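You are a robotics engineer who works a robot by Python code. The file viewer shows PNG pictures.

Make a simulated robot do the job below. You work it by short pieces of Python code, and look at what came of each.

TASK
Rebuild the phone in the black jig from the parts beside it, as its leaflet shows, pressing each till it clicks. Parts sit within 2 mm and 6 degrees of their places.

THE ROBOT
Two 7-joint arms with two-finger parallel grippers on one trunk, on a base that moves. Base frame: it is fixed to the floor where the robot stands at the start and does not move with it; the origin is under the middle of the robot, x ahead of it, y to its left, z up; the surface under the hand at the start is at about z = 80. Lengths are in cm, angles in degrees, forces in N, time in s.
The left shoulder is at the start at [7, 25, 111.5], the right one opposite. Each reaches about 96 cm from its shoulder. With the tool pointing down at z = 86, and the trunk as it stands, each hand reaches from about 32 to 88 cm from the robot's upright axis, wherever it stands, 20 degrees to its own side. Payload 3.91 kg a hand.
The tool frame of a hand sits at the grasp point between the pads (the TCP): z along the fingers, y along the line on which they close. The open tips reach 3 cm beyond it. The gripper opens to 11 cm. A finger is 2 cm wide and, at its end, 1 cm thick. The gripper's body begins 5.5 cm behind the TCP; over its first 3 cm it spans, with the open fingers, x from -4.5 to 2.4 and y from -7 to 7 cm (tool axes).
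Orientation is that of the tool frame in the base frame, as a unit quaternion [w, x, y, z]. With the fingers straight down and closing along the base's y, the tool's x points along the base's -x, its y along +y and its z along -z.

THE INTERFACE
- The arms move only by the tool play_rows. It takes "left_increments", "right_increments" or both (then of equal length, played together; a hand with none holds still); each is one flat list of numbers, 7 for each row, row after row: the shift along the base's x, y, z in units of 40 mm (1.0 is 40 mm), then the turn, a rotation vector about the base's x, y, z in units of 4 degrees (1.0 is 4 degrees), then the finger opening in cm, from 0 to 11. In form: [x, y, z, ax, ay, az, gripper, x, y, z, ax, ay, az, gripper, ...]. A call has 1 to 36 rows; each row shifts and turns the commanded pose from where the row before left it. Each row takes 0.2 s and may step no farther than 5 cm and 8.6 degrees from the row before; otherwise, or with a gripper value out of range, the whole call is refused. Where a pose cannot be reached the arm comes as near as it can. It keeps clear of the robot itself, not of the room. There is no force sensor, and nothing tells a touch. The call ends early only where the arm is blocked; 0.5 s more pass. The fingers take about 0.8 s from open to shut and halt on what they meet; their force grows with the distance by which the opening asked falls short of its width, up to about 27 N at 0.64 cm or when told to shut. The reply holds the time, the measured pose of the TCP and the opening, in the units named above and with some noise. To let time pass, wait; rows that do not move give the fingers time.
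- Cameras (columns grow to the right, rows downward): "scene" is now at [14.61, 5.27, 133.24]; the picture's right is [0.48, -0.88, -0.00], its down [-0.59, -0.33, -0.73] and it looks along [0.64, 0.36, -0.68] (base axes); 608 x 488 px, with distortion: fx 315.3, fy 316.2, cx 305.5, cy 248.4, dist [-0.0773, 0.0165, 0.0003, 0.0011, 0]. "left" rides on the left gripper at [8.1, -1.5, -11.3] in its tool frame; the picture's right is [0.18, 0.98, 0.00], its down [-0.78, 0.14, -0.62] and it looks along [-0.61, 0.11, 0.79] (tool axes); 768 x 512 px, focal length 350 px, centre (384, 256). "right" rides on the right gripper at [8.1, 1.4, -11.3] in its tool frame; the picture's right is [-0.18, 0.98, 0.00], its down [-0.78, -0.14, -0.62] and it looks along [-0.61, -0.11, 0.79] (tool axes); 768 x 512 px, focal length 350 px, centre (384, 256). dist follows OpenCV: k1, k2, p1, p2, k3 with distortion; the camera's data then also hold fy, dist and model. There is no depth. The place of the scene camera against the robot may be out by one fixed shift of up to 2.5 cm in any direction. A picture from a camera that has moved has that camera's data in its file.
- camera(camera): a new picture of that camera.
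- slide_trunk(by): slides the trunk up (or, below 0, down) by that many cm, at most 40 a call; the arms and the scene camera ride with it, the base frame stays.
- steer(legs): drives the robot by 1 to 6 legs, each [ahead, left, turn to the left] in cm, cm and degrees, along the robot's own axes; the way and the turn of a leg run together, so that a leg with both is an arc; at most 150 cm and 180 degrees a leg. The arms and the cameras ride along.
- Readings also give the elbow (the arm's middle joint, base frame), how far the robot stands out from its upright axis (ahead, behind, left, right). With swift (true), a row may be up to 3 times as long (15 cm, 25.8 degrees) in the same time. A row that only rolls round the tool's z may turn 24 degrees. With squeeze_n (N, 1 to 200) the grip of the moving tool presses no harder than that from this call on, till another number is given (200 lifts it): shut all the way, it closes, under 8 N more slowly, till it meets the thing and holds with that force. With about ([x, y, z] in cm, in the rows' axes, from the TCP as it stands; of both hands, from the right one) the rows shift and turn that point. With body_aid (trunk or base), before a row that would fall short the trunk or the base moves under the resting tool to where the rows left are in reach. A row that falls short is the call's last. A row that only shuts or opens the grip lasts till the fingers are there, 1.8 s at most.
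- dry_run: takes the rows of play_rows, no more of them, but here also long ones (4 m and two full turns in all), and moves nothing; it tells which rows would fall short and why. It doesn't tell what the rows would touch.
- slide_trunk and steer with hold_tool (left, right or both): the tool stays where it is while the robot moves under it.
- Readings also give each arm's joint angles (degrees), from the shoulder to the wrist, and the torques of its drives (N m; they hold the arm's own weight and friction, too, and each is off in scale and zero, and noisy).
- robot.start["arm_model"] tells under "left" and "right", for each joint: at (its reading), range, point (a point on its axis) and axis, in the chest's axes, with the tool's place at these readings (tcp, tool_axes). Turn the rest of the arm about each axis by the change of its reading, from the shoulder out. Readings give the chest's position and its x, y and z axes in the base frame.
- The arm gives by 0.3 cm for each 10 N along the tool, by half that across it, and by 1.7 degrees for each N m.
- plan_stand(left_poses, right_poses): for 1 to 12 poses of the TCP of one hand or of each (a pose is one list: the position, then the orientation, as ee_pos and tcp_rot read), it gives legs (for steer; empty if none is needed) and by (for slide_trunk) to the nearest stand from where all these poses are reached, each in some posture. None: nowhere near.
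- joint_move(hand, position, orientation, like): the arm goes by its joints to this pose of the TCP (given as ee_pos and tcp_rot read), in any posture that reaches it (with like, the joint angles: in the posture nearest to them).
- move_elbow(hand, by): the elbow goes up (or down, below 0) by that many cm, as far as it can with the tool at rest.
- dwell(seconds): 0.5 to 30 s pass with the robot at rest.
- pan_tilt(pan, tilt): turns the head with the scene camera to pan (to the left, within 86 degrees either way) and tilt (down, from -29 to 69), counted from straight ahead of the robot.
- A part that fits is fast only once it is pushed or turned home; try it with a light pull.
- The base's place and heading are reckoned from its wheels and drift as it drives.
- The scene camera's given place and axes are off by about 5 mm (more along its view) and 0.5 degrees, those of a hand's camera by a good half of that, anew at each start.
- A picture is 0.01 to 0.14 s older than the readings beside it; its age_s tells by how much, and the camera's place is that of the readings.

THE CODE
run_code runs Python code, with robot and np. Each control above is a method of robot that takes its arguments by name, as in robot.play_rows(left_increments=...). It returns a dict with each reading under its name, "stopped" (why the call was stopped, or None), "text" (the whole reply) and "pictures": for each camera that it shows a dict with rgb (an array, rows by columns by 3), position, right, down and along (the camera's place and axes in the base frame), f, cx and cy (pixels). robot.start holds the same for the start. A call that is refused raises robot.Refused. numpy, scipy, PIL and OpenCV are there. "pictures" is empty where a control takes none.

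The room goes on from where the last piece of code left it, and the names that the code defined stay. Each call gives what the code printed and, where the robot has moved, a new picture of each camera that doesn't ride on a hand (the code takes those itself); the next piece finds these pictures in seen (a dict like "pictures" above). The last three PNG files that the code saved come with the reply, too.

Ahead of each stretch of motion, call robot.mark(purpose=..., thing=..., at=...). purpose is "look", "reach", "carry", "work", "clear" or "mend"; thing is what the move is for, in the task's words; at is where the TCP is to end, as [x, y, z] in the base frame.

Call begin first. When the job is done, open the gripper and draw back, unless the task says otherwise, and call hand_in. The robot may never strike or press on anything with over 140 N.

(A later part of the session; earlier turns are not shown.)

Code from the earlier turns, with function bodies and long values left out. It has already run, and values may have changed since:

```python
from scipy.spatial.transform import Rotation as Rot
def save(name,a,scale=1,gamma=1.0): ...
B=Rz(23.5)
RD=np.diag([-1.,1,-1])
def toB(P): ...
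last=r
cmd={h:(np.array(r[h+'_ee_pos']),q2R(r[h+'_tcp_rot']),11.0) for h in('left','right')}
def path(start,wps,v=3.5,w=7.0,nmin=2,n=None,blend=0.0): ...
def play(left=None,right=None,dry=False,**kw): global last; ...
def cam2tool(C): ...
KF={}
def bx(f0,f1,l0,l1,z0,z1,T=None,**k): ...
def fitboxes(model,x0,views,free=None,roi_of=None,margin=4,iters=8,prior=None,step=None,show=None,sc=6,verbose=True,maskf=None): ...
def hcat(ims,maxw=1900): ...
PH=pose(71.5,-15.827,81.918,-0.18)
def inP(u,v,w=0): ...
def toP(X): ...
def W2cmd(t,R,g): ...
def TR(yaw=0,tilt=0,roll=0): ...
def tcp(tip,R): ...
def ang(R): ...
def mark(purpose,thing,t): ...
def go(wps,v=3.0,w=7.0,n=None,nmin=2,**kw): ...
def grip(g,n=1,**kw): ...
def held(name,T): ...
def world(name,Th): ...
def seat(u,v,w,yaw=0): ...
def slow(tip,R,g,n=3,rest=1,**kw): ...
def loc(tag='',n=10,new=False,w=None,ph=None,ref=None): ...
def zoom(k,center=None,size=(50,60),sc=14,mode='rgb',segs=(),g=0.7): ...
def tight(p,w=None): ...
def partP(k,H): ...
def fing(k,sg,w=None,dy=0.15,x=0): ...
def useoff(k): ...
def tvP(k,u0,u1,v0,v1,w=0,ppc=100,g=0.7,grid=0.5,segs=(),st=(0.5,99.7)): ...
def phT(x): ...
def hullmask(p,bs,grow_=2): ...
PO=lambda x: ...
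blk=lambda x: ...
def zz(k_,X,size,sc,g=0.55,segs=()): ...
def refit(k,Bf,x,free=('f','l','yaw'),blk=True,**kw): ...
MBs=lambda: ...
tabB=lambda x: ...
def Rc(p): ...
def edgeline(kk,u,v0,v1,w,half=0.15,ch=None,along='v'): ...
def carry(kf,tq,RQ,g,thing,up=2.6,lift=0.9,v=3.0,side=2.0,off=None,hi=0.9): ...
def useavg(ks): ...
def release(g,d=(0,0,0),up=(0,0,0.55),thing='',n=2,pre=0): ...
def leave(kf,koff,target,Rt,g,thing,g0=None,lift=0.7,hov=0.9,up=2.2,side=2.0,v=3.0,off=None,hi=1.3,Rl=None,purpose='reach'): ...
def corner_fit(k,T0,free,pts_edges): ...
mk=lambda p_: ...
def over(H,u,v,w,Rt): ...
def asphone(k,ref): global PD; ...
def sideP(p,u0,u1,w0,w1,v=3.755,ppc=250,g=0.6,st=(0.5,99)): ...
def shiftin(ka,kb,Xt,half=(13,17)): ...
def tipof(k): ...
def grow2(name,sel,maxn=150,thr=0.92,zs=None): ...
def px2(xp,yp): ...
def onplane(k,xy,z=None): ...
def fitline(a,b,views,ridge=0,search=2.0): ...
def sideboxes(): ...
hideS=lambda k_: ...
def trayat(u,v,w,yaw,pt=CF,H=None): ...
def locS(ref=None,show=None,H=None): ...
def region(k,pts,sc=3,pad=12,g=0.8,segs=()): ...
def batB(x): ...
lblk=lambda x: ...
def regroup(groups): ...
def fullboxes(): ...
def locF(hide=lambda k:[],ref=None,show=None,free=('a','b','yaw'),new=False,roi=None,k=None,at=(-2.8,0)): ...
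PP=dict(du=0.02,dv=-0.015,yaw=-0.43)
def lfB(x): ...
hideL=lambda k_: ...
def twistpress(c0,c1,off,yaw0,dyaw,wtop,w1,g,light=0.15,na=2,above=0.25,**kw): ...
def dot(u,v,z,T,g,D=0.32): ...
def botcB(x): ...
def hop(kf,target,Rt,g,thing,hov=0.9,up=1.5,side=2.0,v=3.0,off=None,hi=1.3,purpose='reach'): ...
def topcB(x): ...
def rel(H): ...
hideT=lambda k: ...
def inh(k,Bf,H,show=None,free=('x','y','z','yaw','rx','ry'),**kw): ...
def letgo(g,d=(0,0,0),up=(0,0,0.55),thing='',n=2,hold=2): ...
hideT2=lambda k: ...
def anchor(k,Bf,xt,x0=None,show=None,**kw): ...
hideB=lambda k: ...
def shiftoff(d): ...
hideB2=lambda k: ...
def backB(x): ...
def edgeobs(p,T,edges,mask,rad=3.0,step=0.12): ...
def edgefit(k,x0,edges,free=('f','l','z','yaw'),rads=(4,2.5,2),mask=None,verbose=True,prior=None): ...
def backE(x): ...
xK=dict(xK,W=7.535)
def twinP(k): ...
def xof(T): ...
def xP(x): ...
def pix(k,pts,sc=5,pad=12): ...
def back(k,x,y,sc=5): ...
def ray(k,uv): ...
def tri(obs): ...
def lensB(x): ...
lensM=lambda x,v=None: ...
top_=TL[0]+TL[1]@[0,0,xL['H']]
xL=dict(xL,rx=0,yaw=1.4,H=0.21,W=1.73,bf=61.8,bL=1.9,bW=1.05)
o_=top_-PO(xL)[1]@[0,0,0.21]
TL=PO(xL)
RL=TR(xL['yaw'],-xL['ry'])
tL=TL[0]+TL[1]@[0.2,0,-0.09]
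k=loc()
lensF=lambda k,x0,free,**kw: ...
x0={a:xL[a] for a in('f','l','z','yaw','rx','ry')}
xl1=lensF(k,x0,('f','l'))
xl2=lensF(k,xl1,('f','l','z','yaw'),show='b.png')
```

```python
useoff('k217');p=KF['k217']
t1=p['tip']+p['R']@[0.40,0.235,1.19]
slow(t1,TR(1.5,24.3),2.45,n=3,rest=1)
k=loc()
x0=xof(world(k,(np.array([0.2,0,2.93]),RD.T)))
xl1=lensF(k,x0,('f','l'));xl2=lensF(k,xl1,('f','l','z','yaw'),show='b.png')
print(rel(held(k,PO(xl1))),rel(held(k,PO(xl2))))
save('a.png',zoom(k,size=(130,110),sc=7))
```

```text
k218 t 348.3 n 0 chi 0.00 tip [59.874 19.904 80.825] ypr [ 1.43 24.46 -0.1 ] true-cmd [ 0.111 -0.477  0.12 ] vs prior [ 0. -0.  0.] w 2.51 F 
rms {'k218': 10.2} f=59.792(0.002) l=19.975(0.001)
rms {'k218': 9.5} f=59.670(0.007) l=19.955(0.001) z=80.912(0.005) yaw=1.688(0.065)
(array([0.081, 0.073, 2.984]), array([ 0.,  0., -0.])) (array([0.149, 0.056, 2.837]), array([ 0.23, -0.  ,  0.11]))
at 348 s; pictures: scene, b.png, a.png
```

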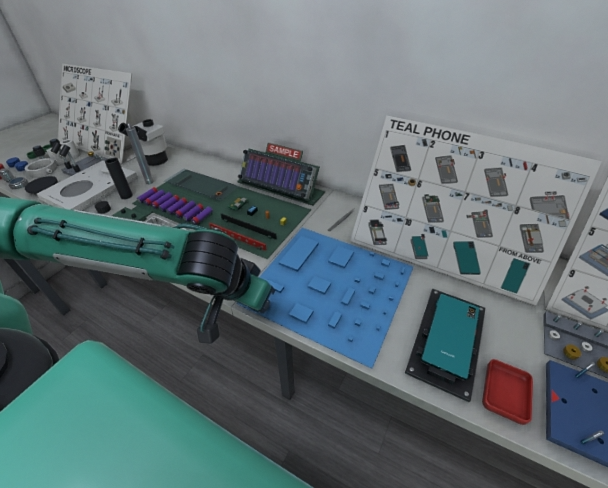

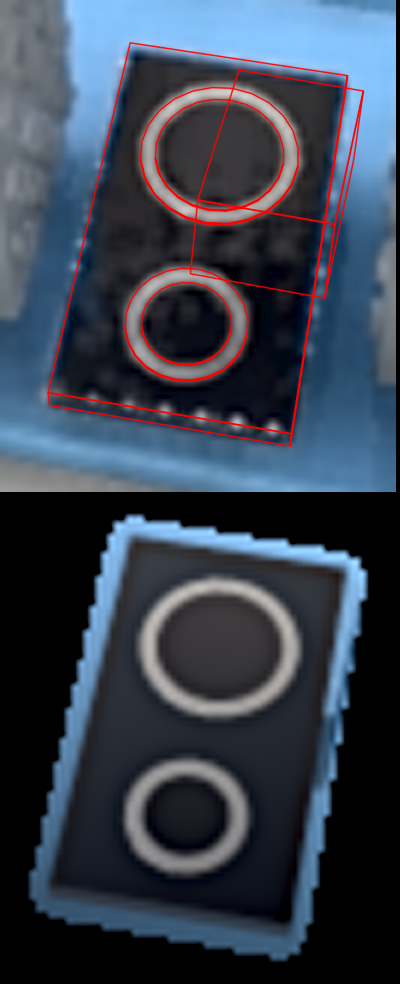

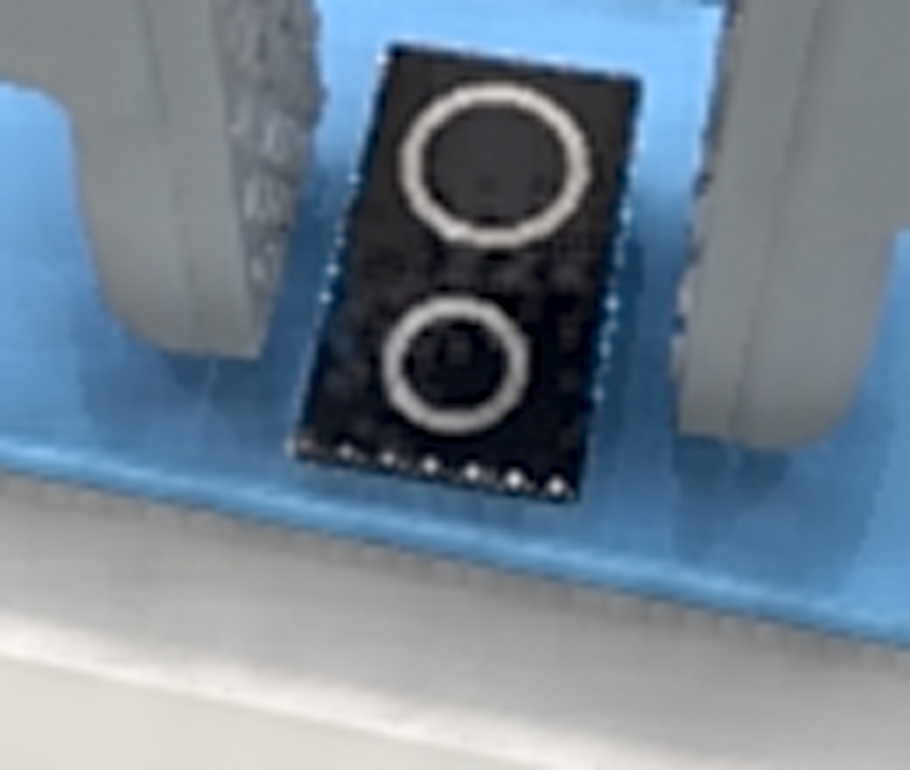

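```python
grip(0,squeeze_n=7.9)
k=loc()
x0=xof(world(k,(np.array([0.15,0,2.84]),RD.T)))
xl1=lensF(k,x0,('f','l'));xl2=lensF(k,xl1,('f','l','z','yaw'),show='b.png');xl3=lensF(k,xl2,('f','l','z','yaw','ry'))
print(rel(held(k,PO(xl1))),rel(held(k,PO(xl2))),rel(held(k,PO(xl3))),last['left_width'])
save('a.png',hcat([zoom(k_,size=(130,110),sc=7) for k_ in('k218',k)]))
```

```text
k219 t 349.5 n 0 chi 0.00 tip [59.952 19.954 80.84 ] ypr [ 1.74 24.48 -0.  ] true-cmd [ 0.189 -0.439  0.136] vs prior [ 0. -0.  0.] w 1.75 F 
rms {'k219': 8.4} f=59.765(0.002) l=19.958(0.001)
rms {'k219': 8.9} f=59.693(0.007) l=19.948(0.001) z=80.980(0.005) yaw=1.681(0.059)
rms {'k219': 9.2} f=59.675(0.008) l=19.945(0.001) z=80.994(0.006) yaw=1.680(0.062) ry=-24.558(0.113)
(array([0.136, 0.009, 2.846]), array([ 0.,  0., -0.])) (array([1.780e-01, 1.000e-03, 2.765e+00]), array([-0.06, -0.  , -0.03])) (array([ 1.890e-01, -1.000e-03,  2.745e+00]), array([-0.06, -0.08, -0.03])) 1.75
at 350 s; pictures: scene, b.png, a.png
```

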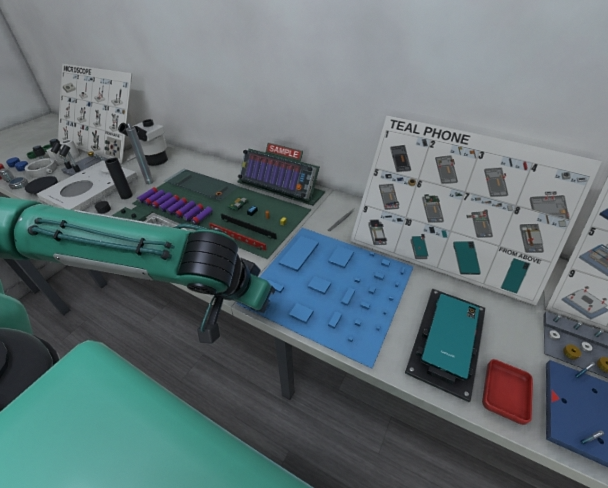

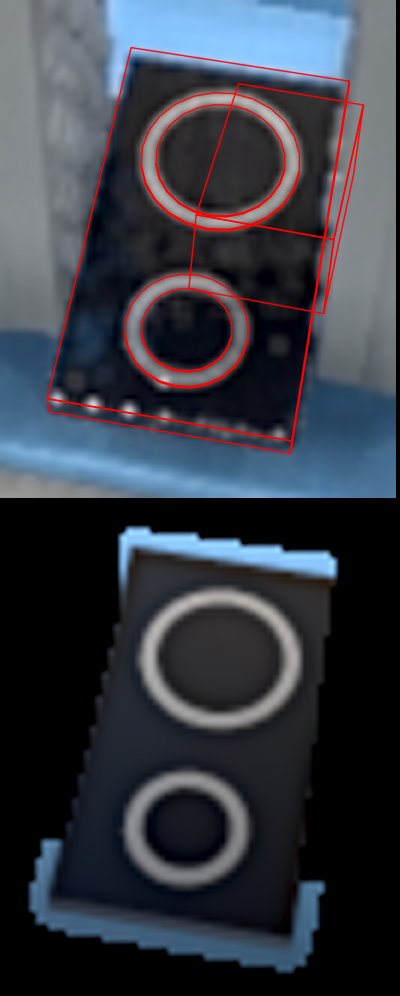

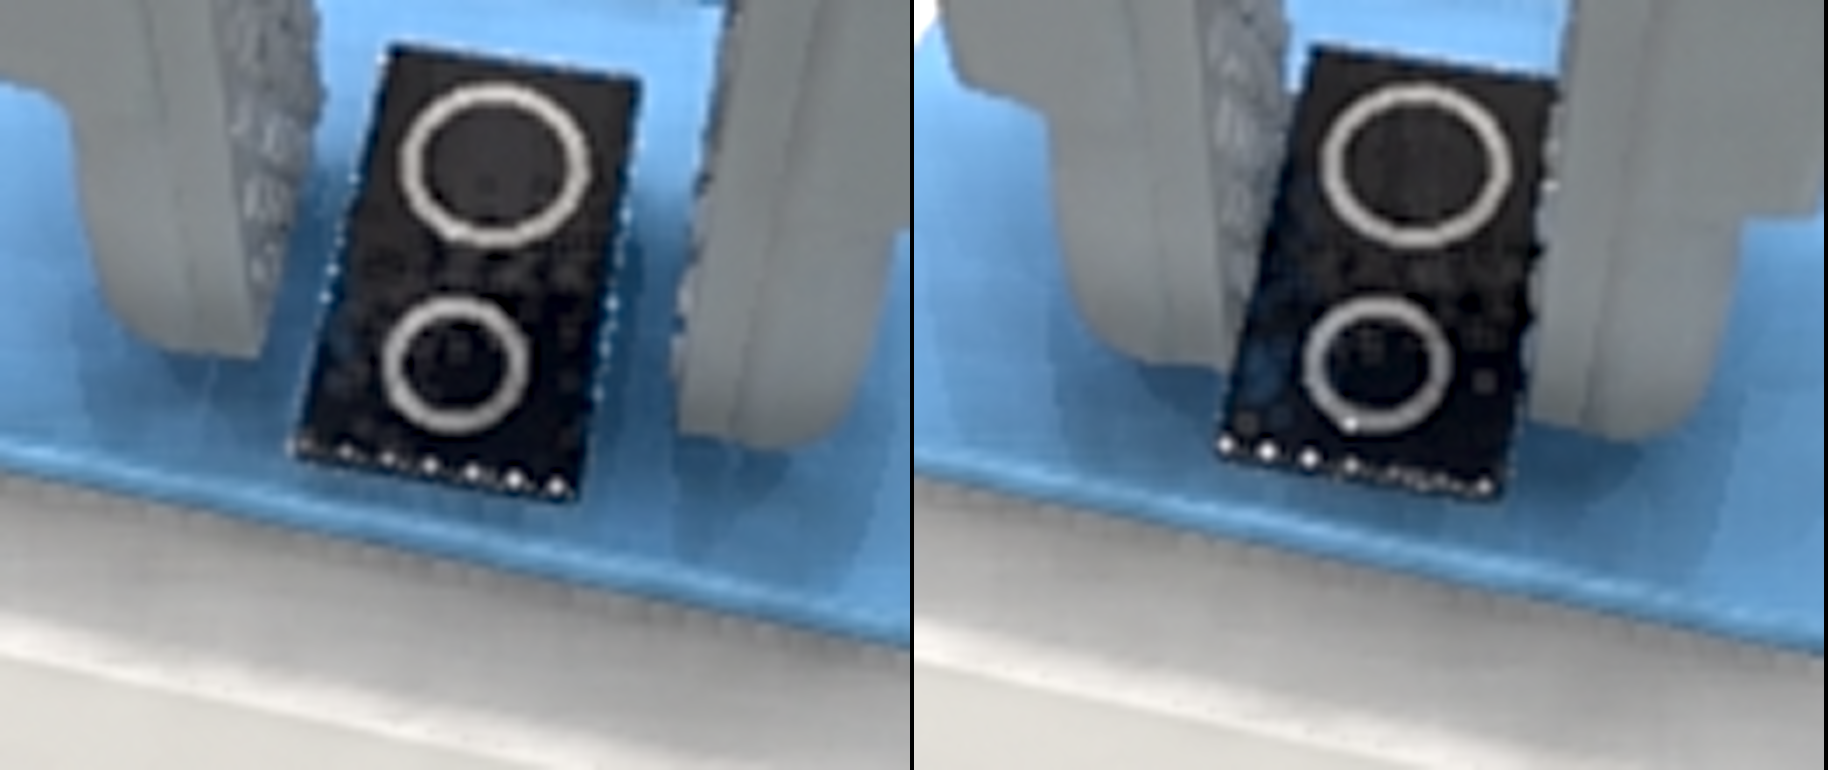

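```python
HL=(np.array([0.17,0.002,2.785]),RD.T)
PP=dict(du=PP['du']+0.026,dv=PP['dv']-0.058,yaw=PP['yaw']-0.05)
T_=phT(PP);dR=T_[1]@PH[1].T;PD=(dR,T_[0]-dR@PH[0])
RQ=PH[1]@TR(0);tq=over(HL,4.76,-2.515,1.95,RQ);print(toP(tq))
print([(n,(cam2tool(KF[n]['C'])[0]-toB(KF[n]['cmd'][0])).round(2)) for n in ['k190','k191','k192','k194','k196']])
carry('k219',tq,RQ,0,'lens cover (step 10)',off=['k190','k191','k192','k194','k196'],up=2.6,lift=1.0)
k=twinP(loc(ph=False))
mk=tight(KF[k])*hullmask(KF[k],lensB(xL)(world(k,HL)))
xc=edgefit(k,xof(seat(-1.405,0,0.62,-0.05)),backE(xK),free=('f','l','yaw'),rads=(2.5,1.5,1.5),mask=mk);print(xP(xc))
print(partP(k,HL))
save('a.png',KF[k]['rgb'][::-1,::-1],2,0.7)
sg=[(np.array(a)@PO(xc)[1].T+PO(xc)[0],np.array(b)@PO(xc)[1].T+PO(xc)[0],(255,0,0)) for a,b in backE(xK)]
save('b.png',region(k,[inP(1.5,0.5,.7),inP(1.5,-5,.7),inP(8,0.5,.7),inP(8,-5,.7)],7,segs=sg))
```

```text
[ 4.93  -2.517  1.735]
[('k190', array([ 0.2 , -0.63,  0.2 ])), ('k191', array([ 0.3 , -0.48,  0.21])), ('k192', array([ 0.37, -0.42,  0.18])), ('k194', array([ 0.39, -0.45,  0.15])), ('k196', array([ 0.31, -0.5 ,  0.15]))]
k220 t 354.2 n 264 chi 1.31 tip [ 76.273 -18.471  83.422] ypr [-0.02 -0.31  0.09] true-cmd [ 0.183 -0.58  -0.052] vs prior [ 0.07  0.02 -0.04] w 1.75 F 
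   tip in P [ 4.784 -2.595  1.504] [-0.1  -0.31  0.09]
k220p f=70.154 l=-15.828 yaw=-0.171 | n,res [(0, 84, -0.24), (1, 54, -0.63), (3, 15, -0.0)] rms 0.41
(array([-1.346, -0.005,  0.62 ]), array([0.01, 0.  , 0.  ]))
(array([ 4.615, -2.593,  1.72 ]), array([0.08, 0.31, 0.09]))
at 354 s; pictures: scene, a.png, b.png
```

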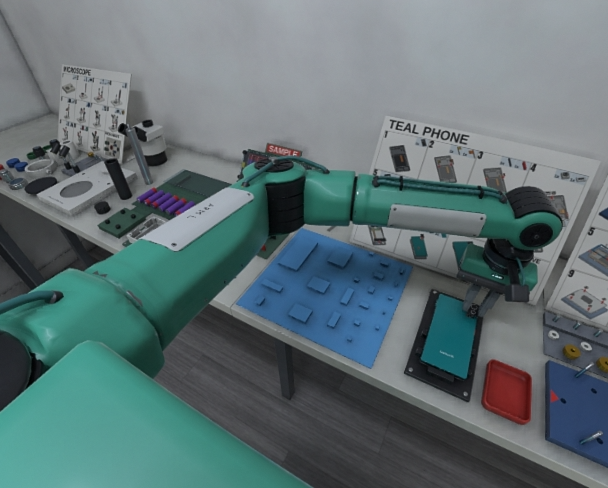

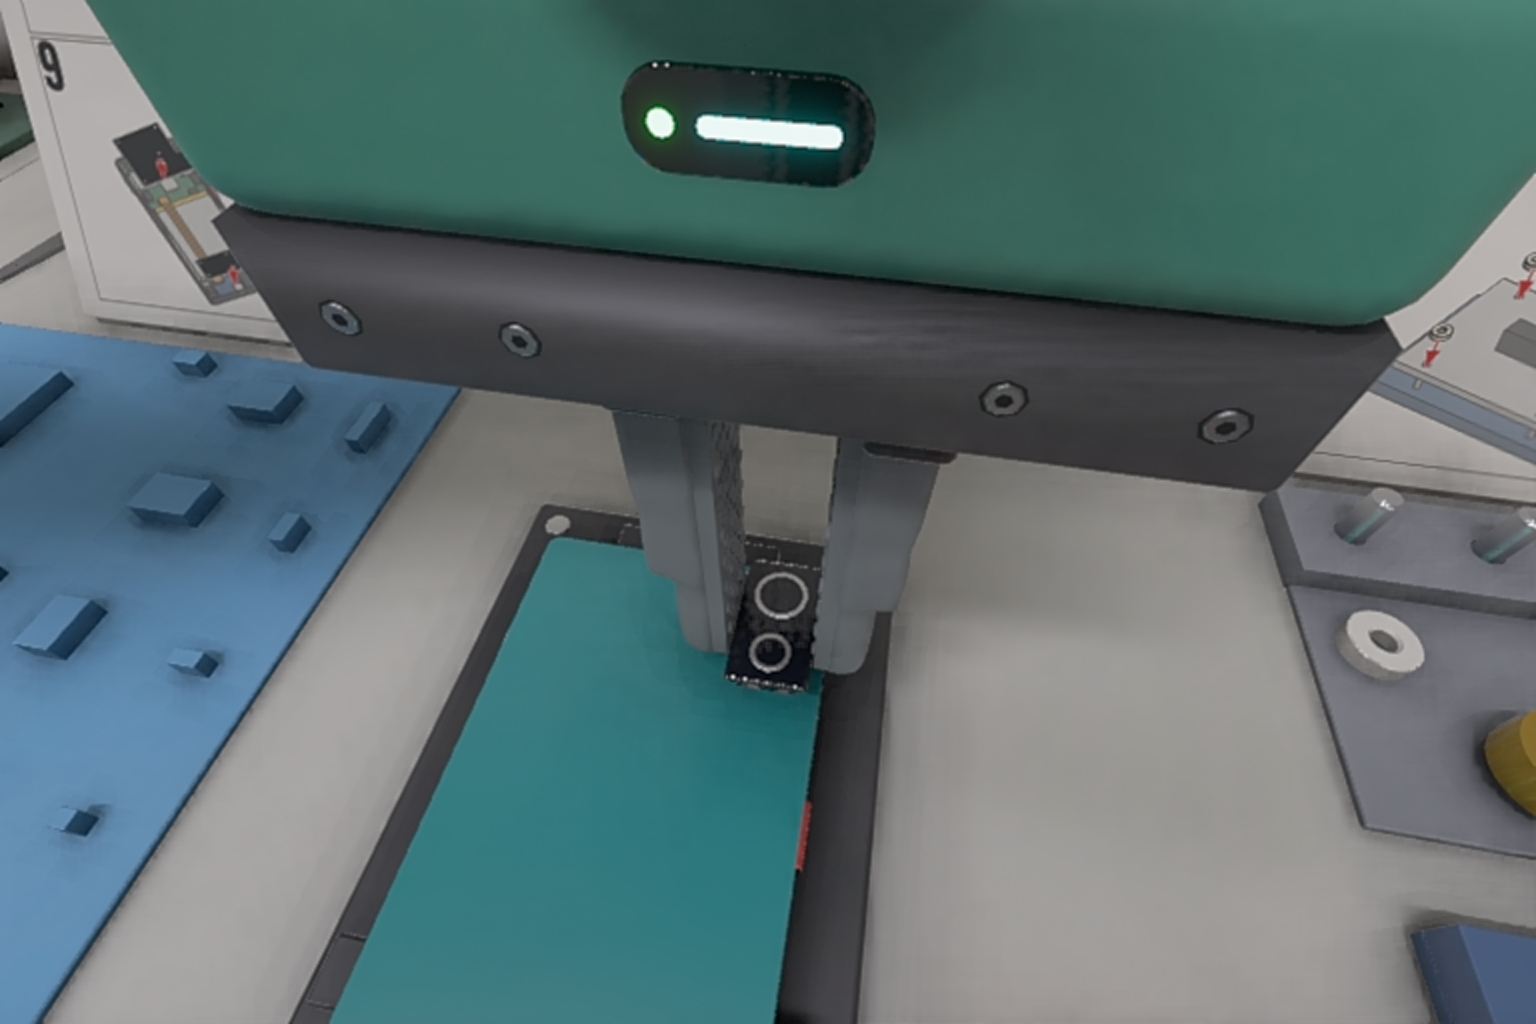

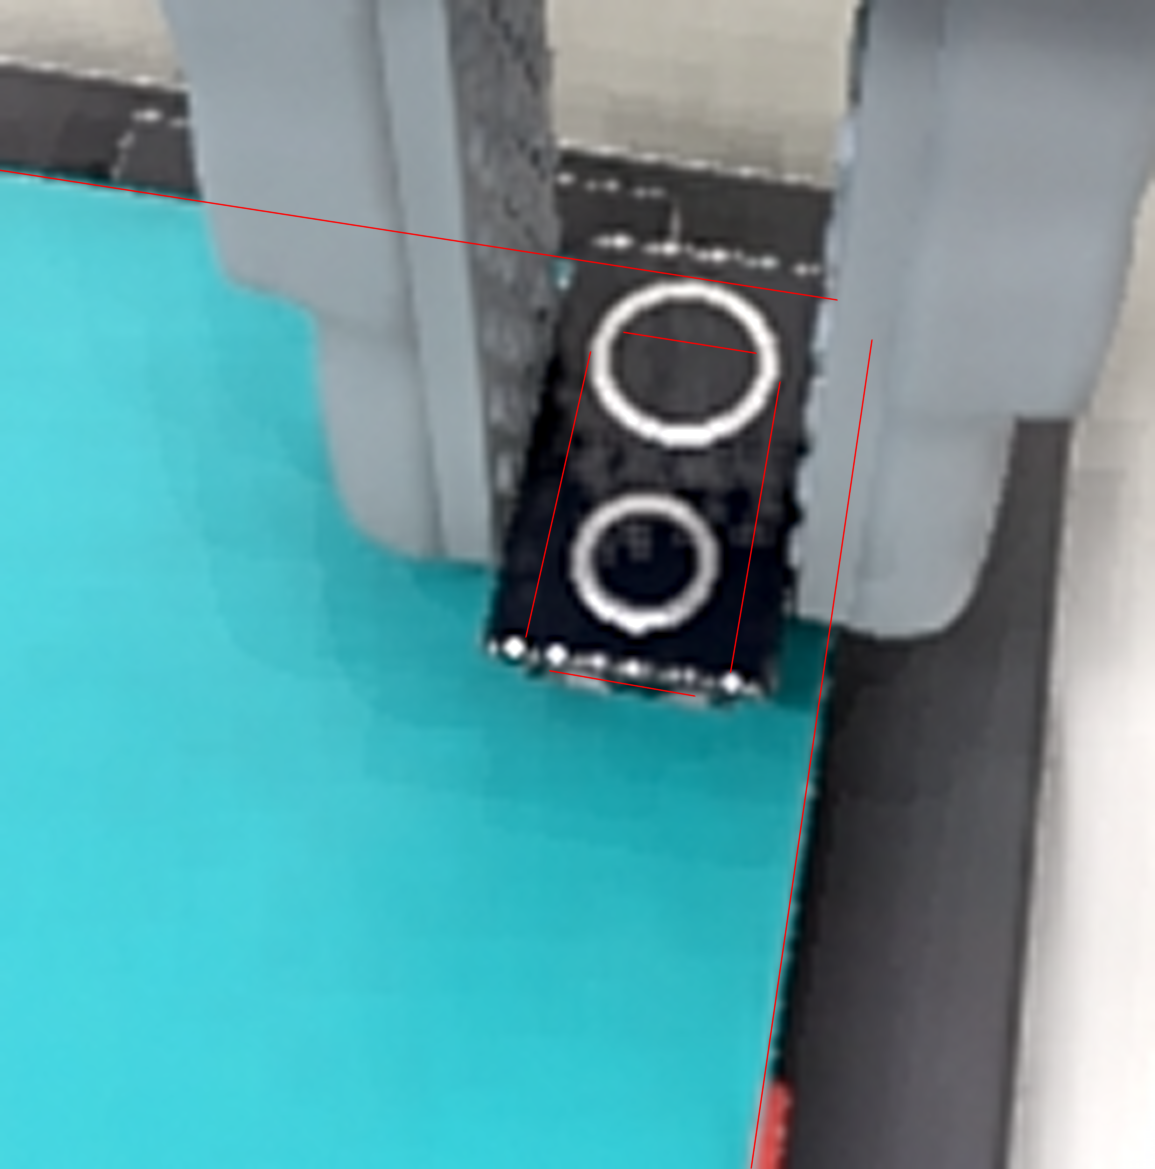

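```python
backseat=lambda:backB(xK)(seat(-1.405,0,0.585,0))
def lensP(k,x0,free,**kw):
    oth=[dict(b,g=6) for b in backseat()]
    return fitboxes(lambda y,v:lensB(xL)(PO(y))+oth,x0,[k],free=list(free),roi_of=lambda y,v:lensB(xL)(PO(y)),maskf=tight,margin=kw.pop('margin',2),iters=12,**kw)
xl2=lensP(k,xof(world(k,HL)),('f','l','yaw'));print(rel(held(k,PO(xl2))))
shiftoff((0.09,0.08,0.12))
tq=over(HL,4.76,-2.515,0.99,RQ);print(toP(tq))
slow(tq,RQ,0,n=3,rest=1)
k=twinP(loc(ph=False))
xl2=lensP(k,xof(world(k,HL)),('f','l','yaw'),show='a.png');print(rel(held(k,PO(xl2))),xP(xl2),partP(k,HL),fing(k,1,dy=0.3))
mk=tight(KF[k])*hullmask(KF[k],lensB(xL)(world(k,HL)))
xc=edgefit(k,xof(seat(-1.405,0,0.62,-0.05)),backE(xK),free=('f','l','yaw'),rads=(2.5,1.5,1.5),mask=mk);print(xP(xc))
```

```text
rms {'k220p': 11.4} f=76.117(0.001) l=-18.434(0.001) yaw=-0.126(0.068)
(array([0.16 , 0.003, 2.785]), array([-0.03, -0.  ,  0.  ]))
[ 4.93  -2.517  0.775]
k221 t 355.2 n 245 chi 1.29 tip [ 76.399 -18.347  82.617] ypr [-0.02  0.35 -0.02] true-cmd [ 0.235 -0.452 -0.009] vs prior [-0.01 -0.05  0.03] w 1.75 F 
   tip in P [ 4.91  -2.471  0.699] [-0.1   0.35 -0.02]
rms {'k221p': 11.2} f=76.241(0.001) l=-18.309(0.001) yaw=-0.126(0.068)
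(array([0.16 , 0.003, 2.785]), array([-0.02,  0.  , -0.  ])) (array([ 4.749, -2.467,  0.913]), array([ 0.05, -0.35, -0.02])) (array([ 4.739, -2.469,  0.913]), array([ 0.08, -0.35, -0.02])) [ 4.908 -1.296  0.698]
k221p f=70.153 l=-15.827 yaw=-0.151 | n,res [(0, 83, -0.23), (1, 51, -0.61), (3, 14, 0.01)] rms 0.38
(array([-1.347, -0.004,  0.62 ]), array([0.03, 0.  , 0.  ]))
at 355 s; pictures: scene, a.png
```

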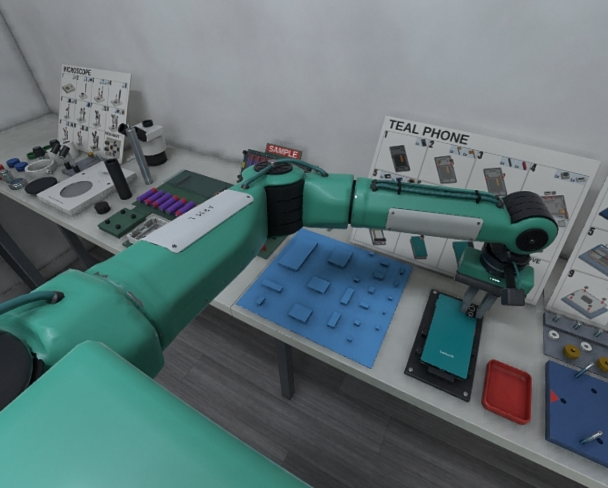

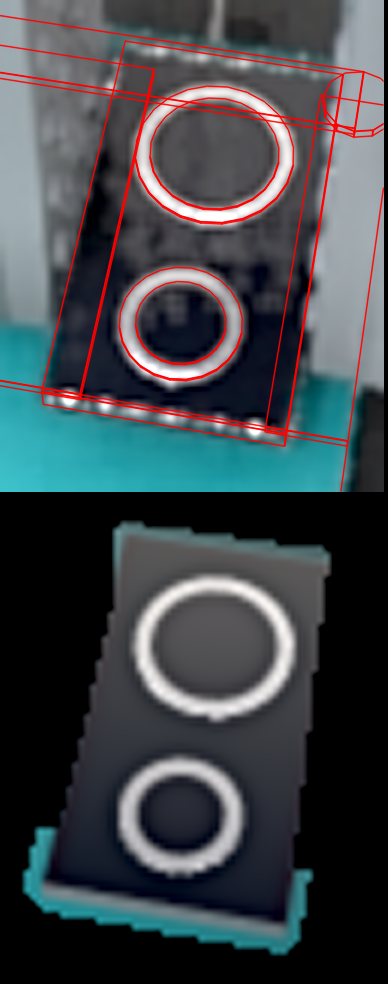

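```python
letgo(2.25,d=(0,0,0.02),up=(0,0,0.65),thing='lens cover (step 10)',hold=2)
k=twinP(loc(ph=False))
xl4=lensP(k,xof(seat(4.76,-2.48,0.77,0)),('f','l','yaw'),show='a.png');print(xP(xl4))
xl5=lensP(k,xl4,('f','l','z','yaw'));print(xP(xl5))
xl6=lensP(k,xl5,('f','l','z','yaw','ry','rx'));print(xP(xl6))
mk=tight(KF[k])*hullmask(KF[k],lensB(xL)(PO(xl4)))
xc=edgefit(k,xof(seat(-1.405,0,0.62,-0.05)),backE(xK),free=('f','l','yaw'),rads=(2.5,1.5,1.5),mask=mk);print(xP(xc))
save('b.png',region(k,[inP(2,0,.7),inP(2,-4.6,.7),inP(7.5,0,.7),inP(7.5,-4.6,.7)],8))
```

```text
k222 t 356.7 n 261 chi 1.27 tip [ 76.461 -18.247  83.316] ypr [-0.02  0.3   0.  ] true-cmd [ 0.299 -0.353  0.021] vs prior [0.09 0.02 0.03] w 2.23 F 
   tip in P [ 4.972 -2.37   1.398] [-0.1  0.3  0. ]
rms {'k222p': 11.1} f=76.326(0.001) l=-18.408(0.001) yaw=-3.465(0.074)
(array([ 4.834, -2.566,  0.77 ]), array([-3.28,  0.  ,  0.  ]))
rms {'k222p': 11.2} f=76.300(0.003) l=-18.412(0.001) z=82.738(0.006) yaw=-3.490(0.072)
(array([ 4.808, -2.57 ,  0.82 ]), array([-3.31,  0.  ,  0.  ]))
rms {'k222p': 11.0} f=76.290(0.004) l=-18.414(0.001) z=82.756(0.006) yaw=-3.458(0.070) ry=-0.143(0.125) rx=-0.293(0.197)
(array([ 4.798, -2.572,  0.838]), array([-3.28, -0.14, -0.29]))
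k222p f=70.148 l=-15.824 yaw=-0.143 | n,res [(0, 82, -0.24), (1, 53, -0.59), (3, 15, 0.0)] rms 0.40
(array([-1.352e+00, -1.000e-03,  6.200e-01]), array([0.04, 0.  , 0.  ]))
at 357 s; pictures: scene, a.png, b.png
```

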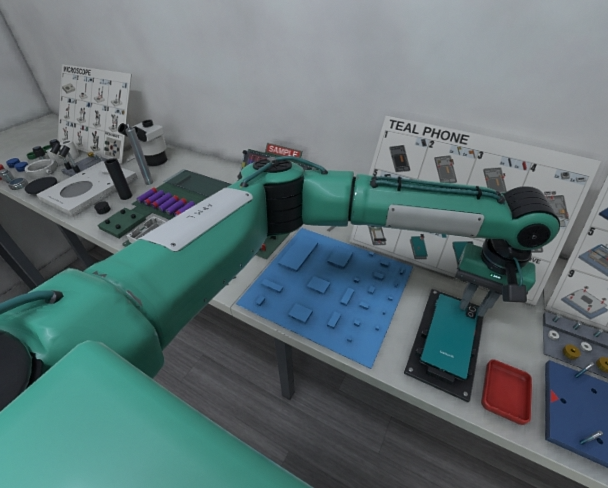

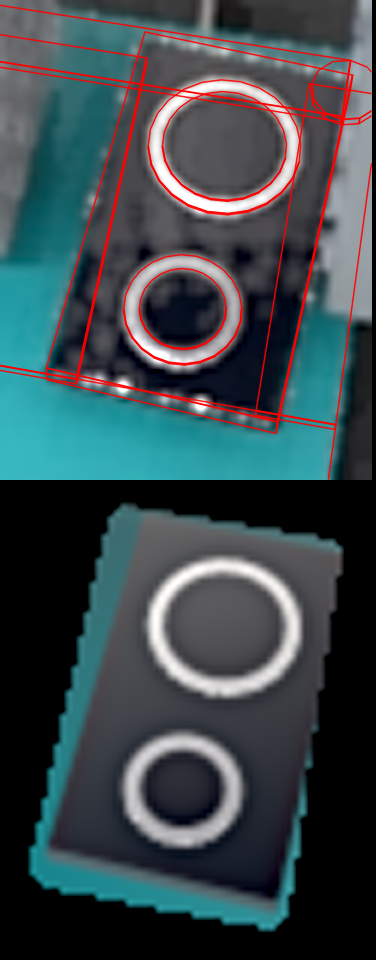

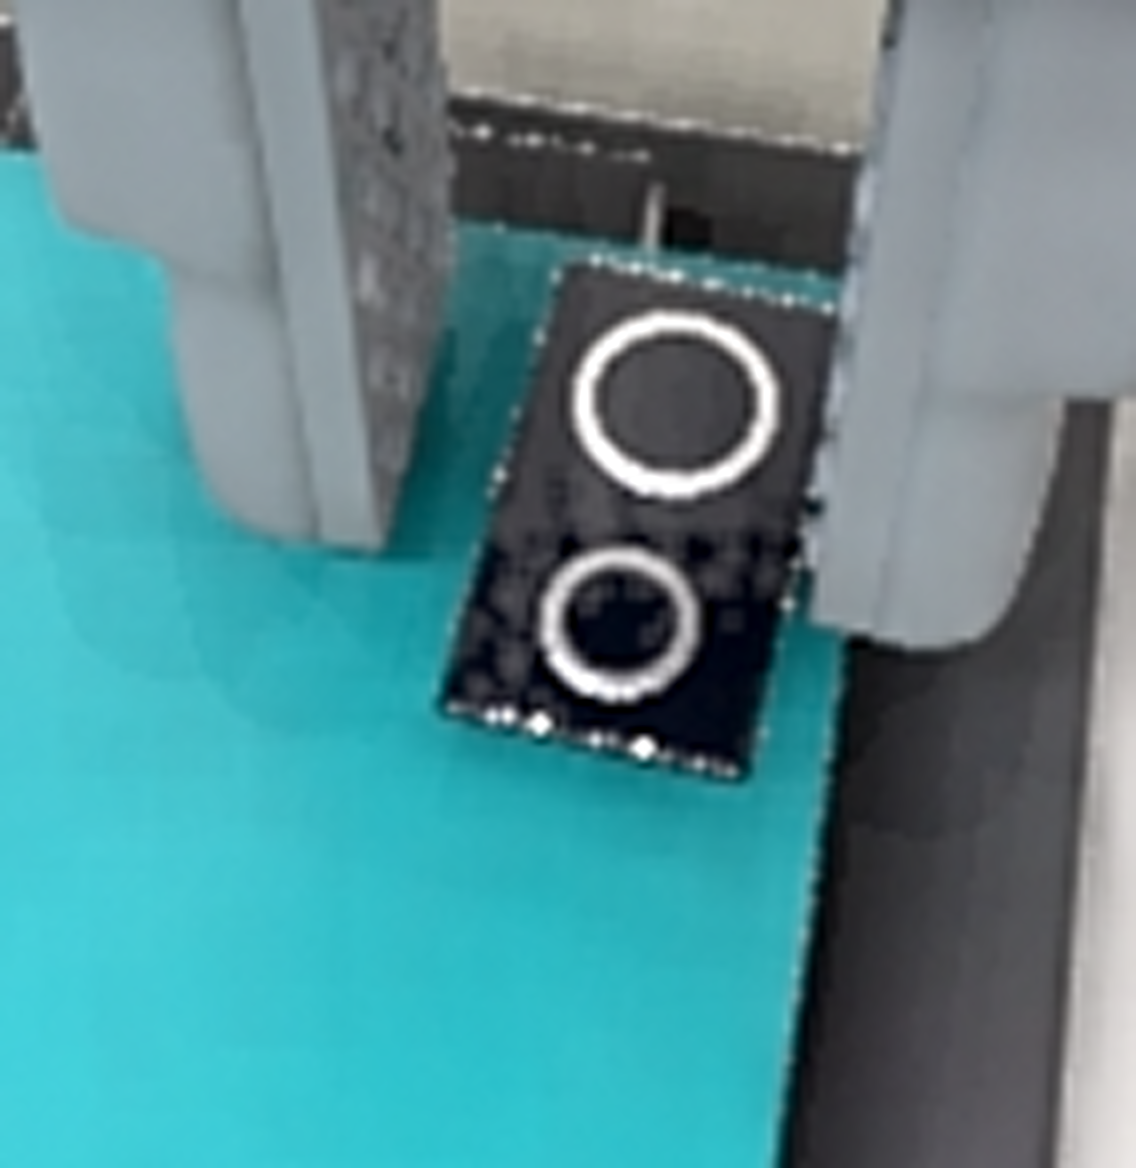

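```python
mark('work','lens cover (step 10)',tcp(inP(4.76,-2.5,0.88),TR(0)))
shiftoff((-0.03,-0.05,0.02))
twistpress((4.81,-2.55),(4.75,-2.48),(0,0),-1.6,3.5,1.0,0.40,0.1,light=0.15,na=3,above=0.35)
k=twinP(loc(ph=False,ref='k222'))
save('b.png',region(k,[inP(2,0,.7),inP(2,-4.6,.7),inP(7.5,0,.7),inP(7.5,-4.6,.7)],8))
xc=edgefit(k,xof(seat(-1.405,0,0.62,-0.05)),backE(xK),free=('f','l','yaw'),rads=(2.5,1.5,1.5),mask=tight(KF[k])*hullmask(KF[k],lensB(xL)(PO(xl4))));print(xP(xc))
```

```text
k223 t 358.8 n 274 chi 1.47 tip [ 76.31  -18.325  82.77 ] ypr [ 1.59  0.1  -0.05] true-cmd [ 0.335 -0.37   0.492] vs prior [ 0.04 -0.03  0.01] w 0.0 F [ 1.3 -0.3  9.1]
   tip in P [ 4.821 -2.449  0.852] [ 1.51  0.1  -0.05]
k223p f=70.127 l=-15.817 yaw=-0.274 | n,res [(0, 86, -0.29), (1, 62, -0.58), (3, 24, -0.01)] rms 0.43
(array([-1.373,  0.005,  0.62 ]), array([-0.09,  0.  ,  0.  ]))
at 359 s; pictures: scene, b.png
```

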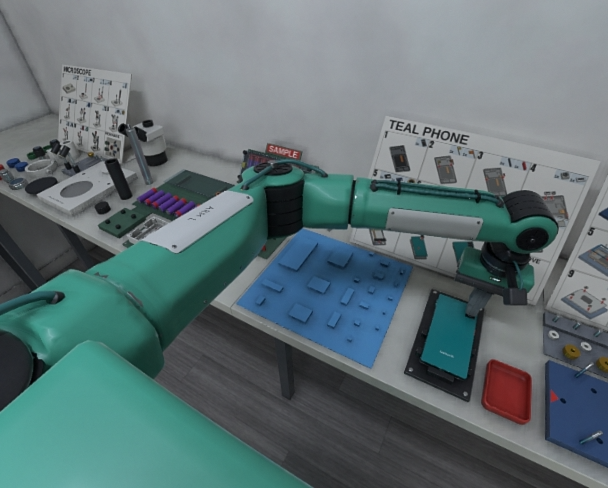

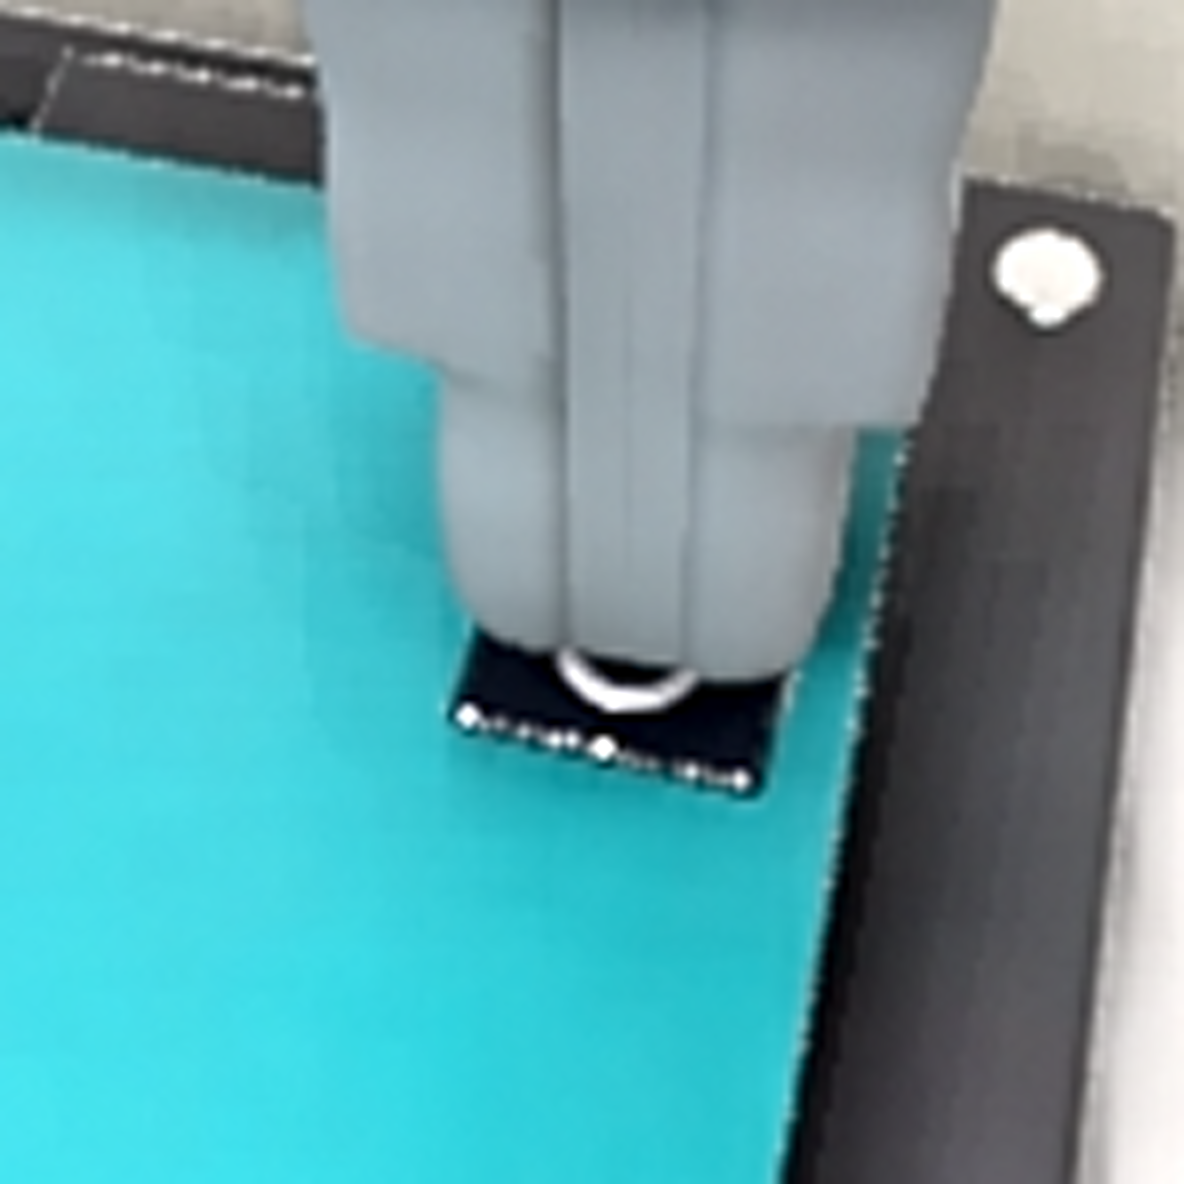

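```python
useoff('k222');t0=KF['k223']['tip'];R0=KF['k223']['R']
mark('clear','lens cover (step 10)',tcp(t0+[0.0,0.0,0.9],R0))
P=W2cmd(tcp(t0+[0.0,0.0,0.9],R0),R0,2.8);ps=path(cmd['left'],[P],n=3);ps=[(a,b,g_) for (a,b,_),g_ in zip(ps,(0.1,0.1,2.8))]
play(ps,squeeze_n=200)
k=twinP(loc(ph=False,ref='k222'))
xl7=lensP(k,xof(seat(4.76,-2.5,0.67,-2)),('f','l','yaw'),show='a.png');print(xP(xl7))
xl8=lensP(k,xl7,('f','l','z','yaw'));print(xP(xl8))
xl9=lensP(k,xl8,('f','l','z','yaw','ry','rx'));print(xP(xl9))
mk=tight(KF[k])*hullmask(KF[k],lensB(xL)(PO(xl7)))
xc=edgefit(k,xof(seat(-1.405,0,0.62,-0.05)),backE(xK),free=('f','l','yaw'),rads=(2.5,1.5,1.5),mask=mk);print(xP(xc))
save('b.png',hcat([tvP(k_,2.5,7.2,-4.3,-0.8,0.88,160,g=0.7) for k_ in('k222p','k223p',k)]))
```

```text
k224 t 359.8 n 276 chi 1.46 tip [ 76.261 -18.369  83.725] ypr [ 1.57 -0.12  0.12] true-cmd [ 0.262 -0.405  0.077] vs prior [0.06 0.12 0.02] w 2.82 F [-0.1  0.4 -0. ]
   tip in P [ 4.773 -2.493  1.807] [ 1.5  -0.12  0.12]
rms {'k224p': 10.9} f=76.269(0.001) l=-18.293(0.001) yaw=-2.155(0.070)
(array([ 4.777, -2.451,  0.67 ]), array([-1.98,  0.  ,  0.  ]))
rms {'k224p': 11.0} f=76.249(0.004) l=-18.298(0.001) z=82.627(0.007) yaw=-2.142(0.075)
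(array([ 4.757, -2.456,  0.709]), array([-1.96,  0.  ,  0.  ]))
rms {'k224p': 10.9} f=76.232(0.004) l=-18.300(0.001) z=82.658(0.007) yaw=-2.106(0.073) ry=0.153(0.138) rx=-0.162(0.243)
(array([ 4.74 , -2.459,  0.74 ]), array([-1.93,  0.15, -0.16]))
k224p f=70.090 l=-15.767 yaw=0.007 | n,res [(0, 85, -0.29), (1, 64, -0.61), (3, 11, 0.04)] rms 0.45
(array([-1.41 ,  0.055,  0.62 ]), array([0.19, 0.  , 0.  ]))
at 360 s; pictures: scene, a.png, b.png
```

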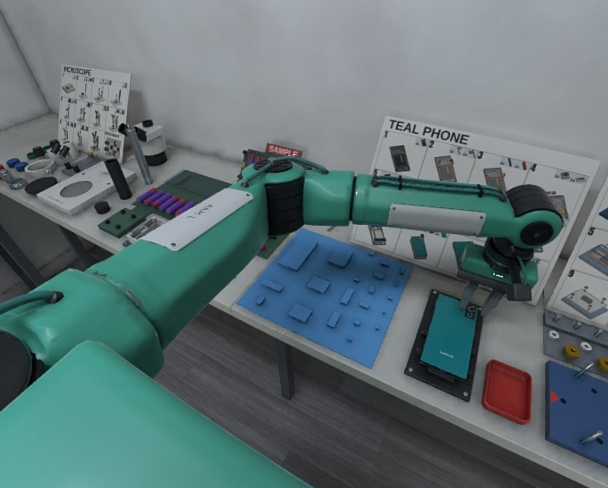

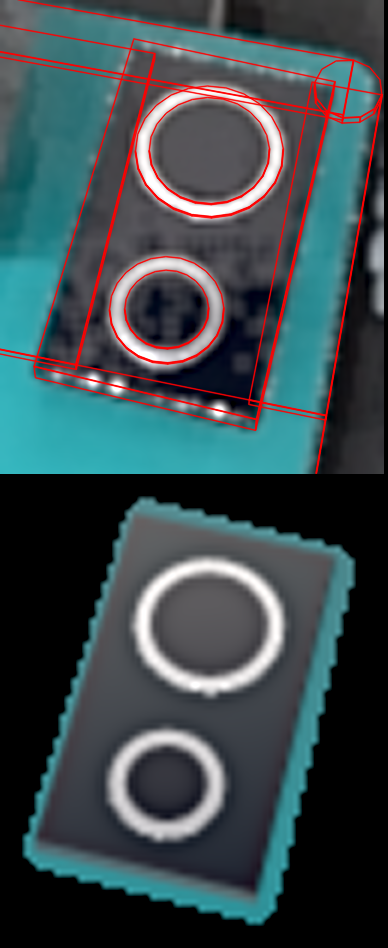

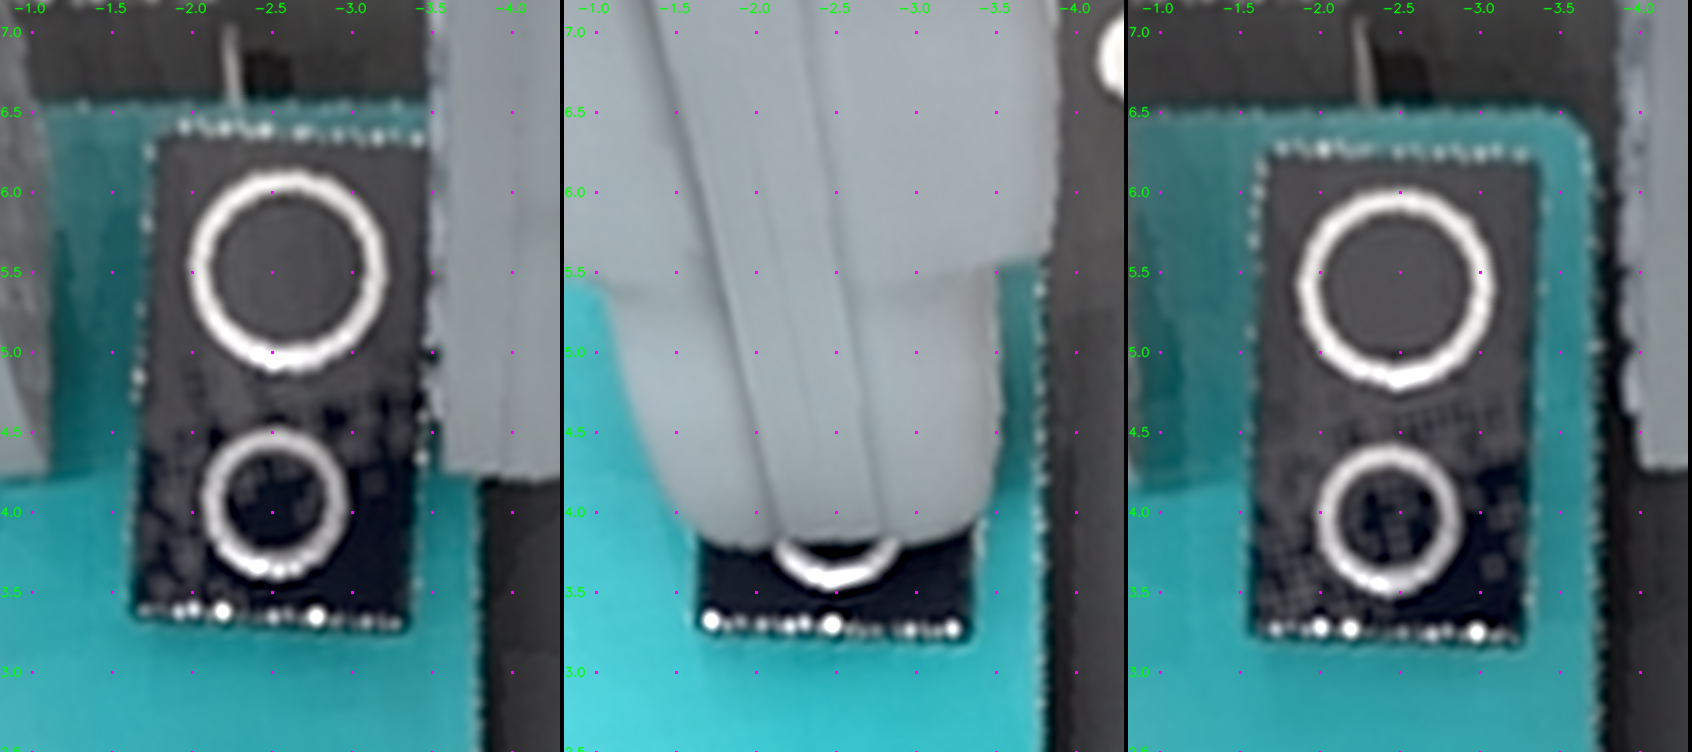

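```python
useoff('k224');Rf=TR(0);tf=np.array([68.5,-15.5,94.0])
mark('clear','the finished phone',tcp(tf,Rf))
go([(KF['k224']['tip']+[-0.5,0.2,3.0],KF['k224']['R'],5.0),(tf,Rf,9.5)],v=3.0,squeeze_n=200)
k=loc(ph=False)
save('a.png',KF[k]['rgb'][::-1,::-1],2,0.75)
save('b.png',region(k,[inP(-11,5.5,.7),inP(-11,-5.5,.7),inP(8,5.5,.7),inP(8,-5.5,.7)],5))
print(last['text'][:1200])
```

```text
k225 t 361.6 n 312 chi 1.42 tip [ 68.683 -15.393  93.916] ypr [-0.13  0.24 -0.56] true-cmd [ 0.433 -0.269 -0.007] vs prior [ 0.08  0.08 -0.07] w 9.51 F 
time: 361.6
left_ee_pos: [69.04, 13.21, 96.98]
left_tcp_rot: [0.003, -0.202, 0.979, -0.004]
left_width: 9.51
left_joint angles: [86.8, 14.9, -79.2, 100.2, 88.3, -99.7, 85.4]
left_joint torques: [24.37, -0.88, 10.28, -0.01, -0.11, -0.29, 0.0]
left_elbow: [49.58, 44.53, 109.52]
right_ee_pos: [71.16, -18.34, 108.32]
right_tcp_rot: [0.0, -0.203, 0.979, 0.0]
right_width: 10.99
right_joint angles: [103.9, 70.6, -77.0, 126.5, -70.2, 107.6, -121.0]
right_joint torques: [11.42, -3.69, 7.92, -3.43, -0.05, -0.02, -0.02]
right_elbow: [64.3, -52.98, 115.52]
left joints allow a turn about the tool's z of: [250.0, -90.0]
trunk travel left (down, up): [-55.0, 39.0]
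robot x, y, heading: [20.15, -4.31, 22.8]
stands out: [56.3, 29.0, 39.7, 69.8]
chest position: [20.5, -4.12, 111.44]
chest axes: [[0.9214, 0.3886, -0.0035], [-0.3886, 0.9214, 0.0015], [0.0038, 0.0, 1.0]]
head pan, tilt: [28.9, 42.5]
at 362 s; pictures: scene, a.png, b.png
```

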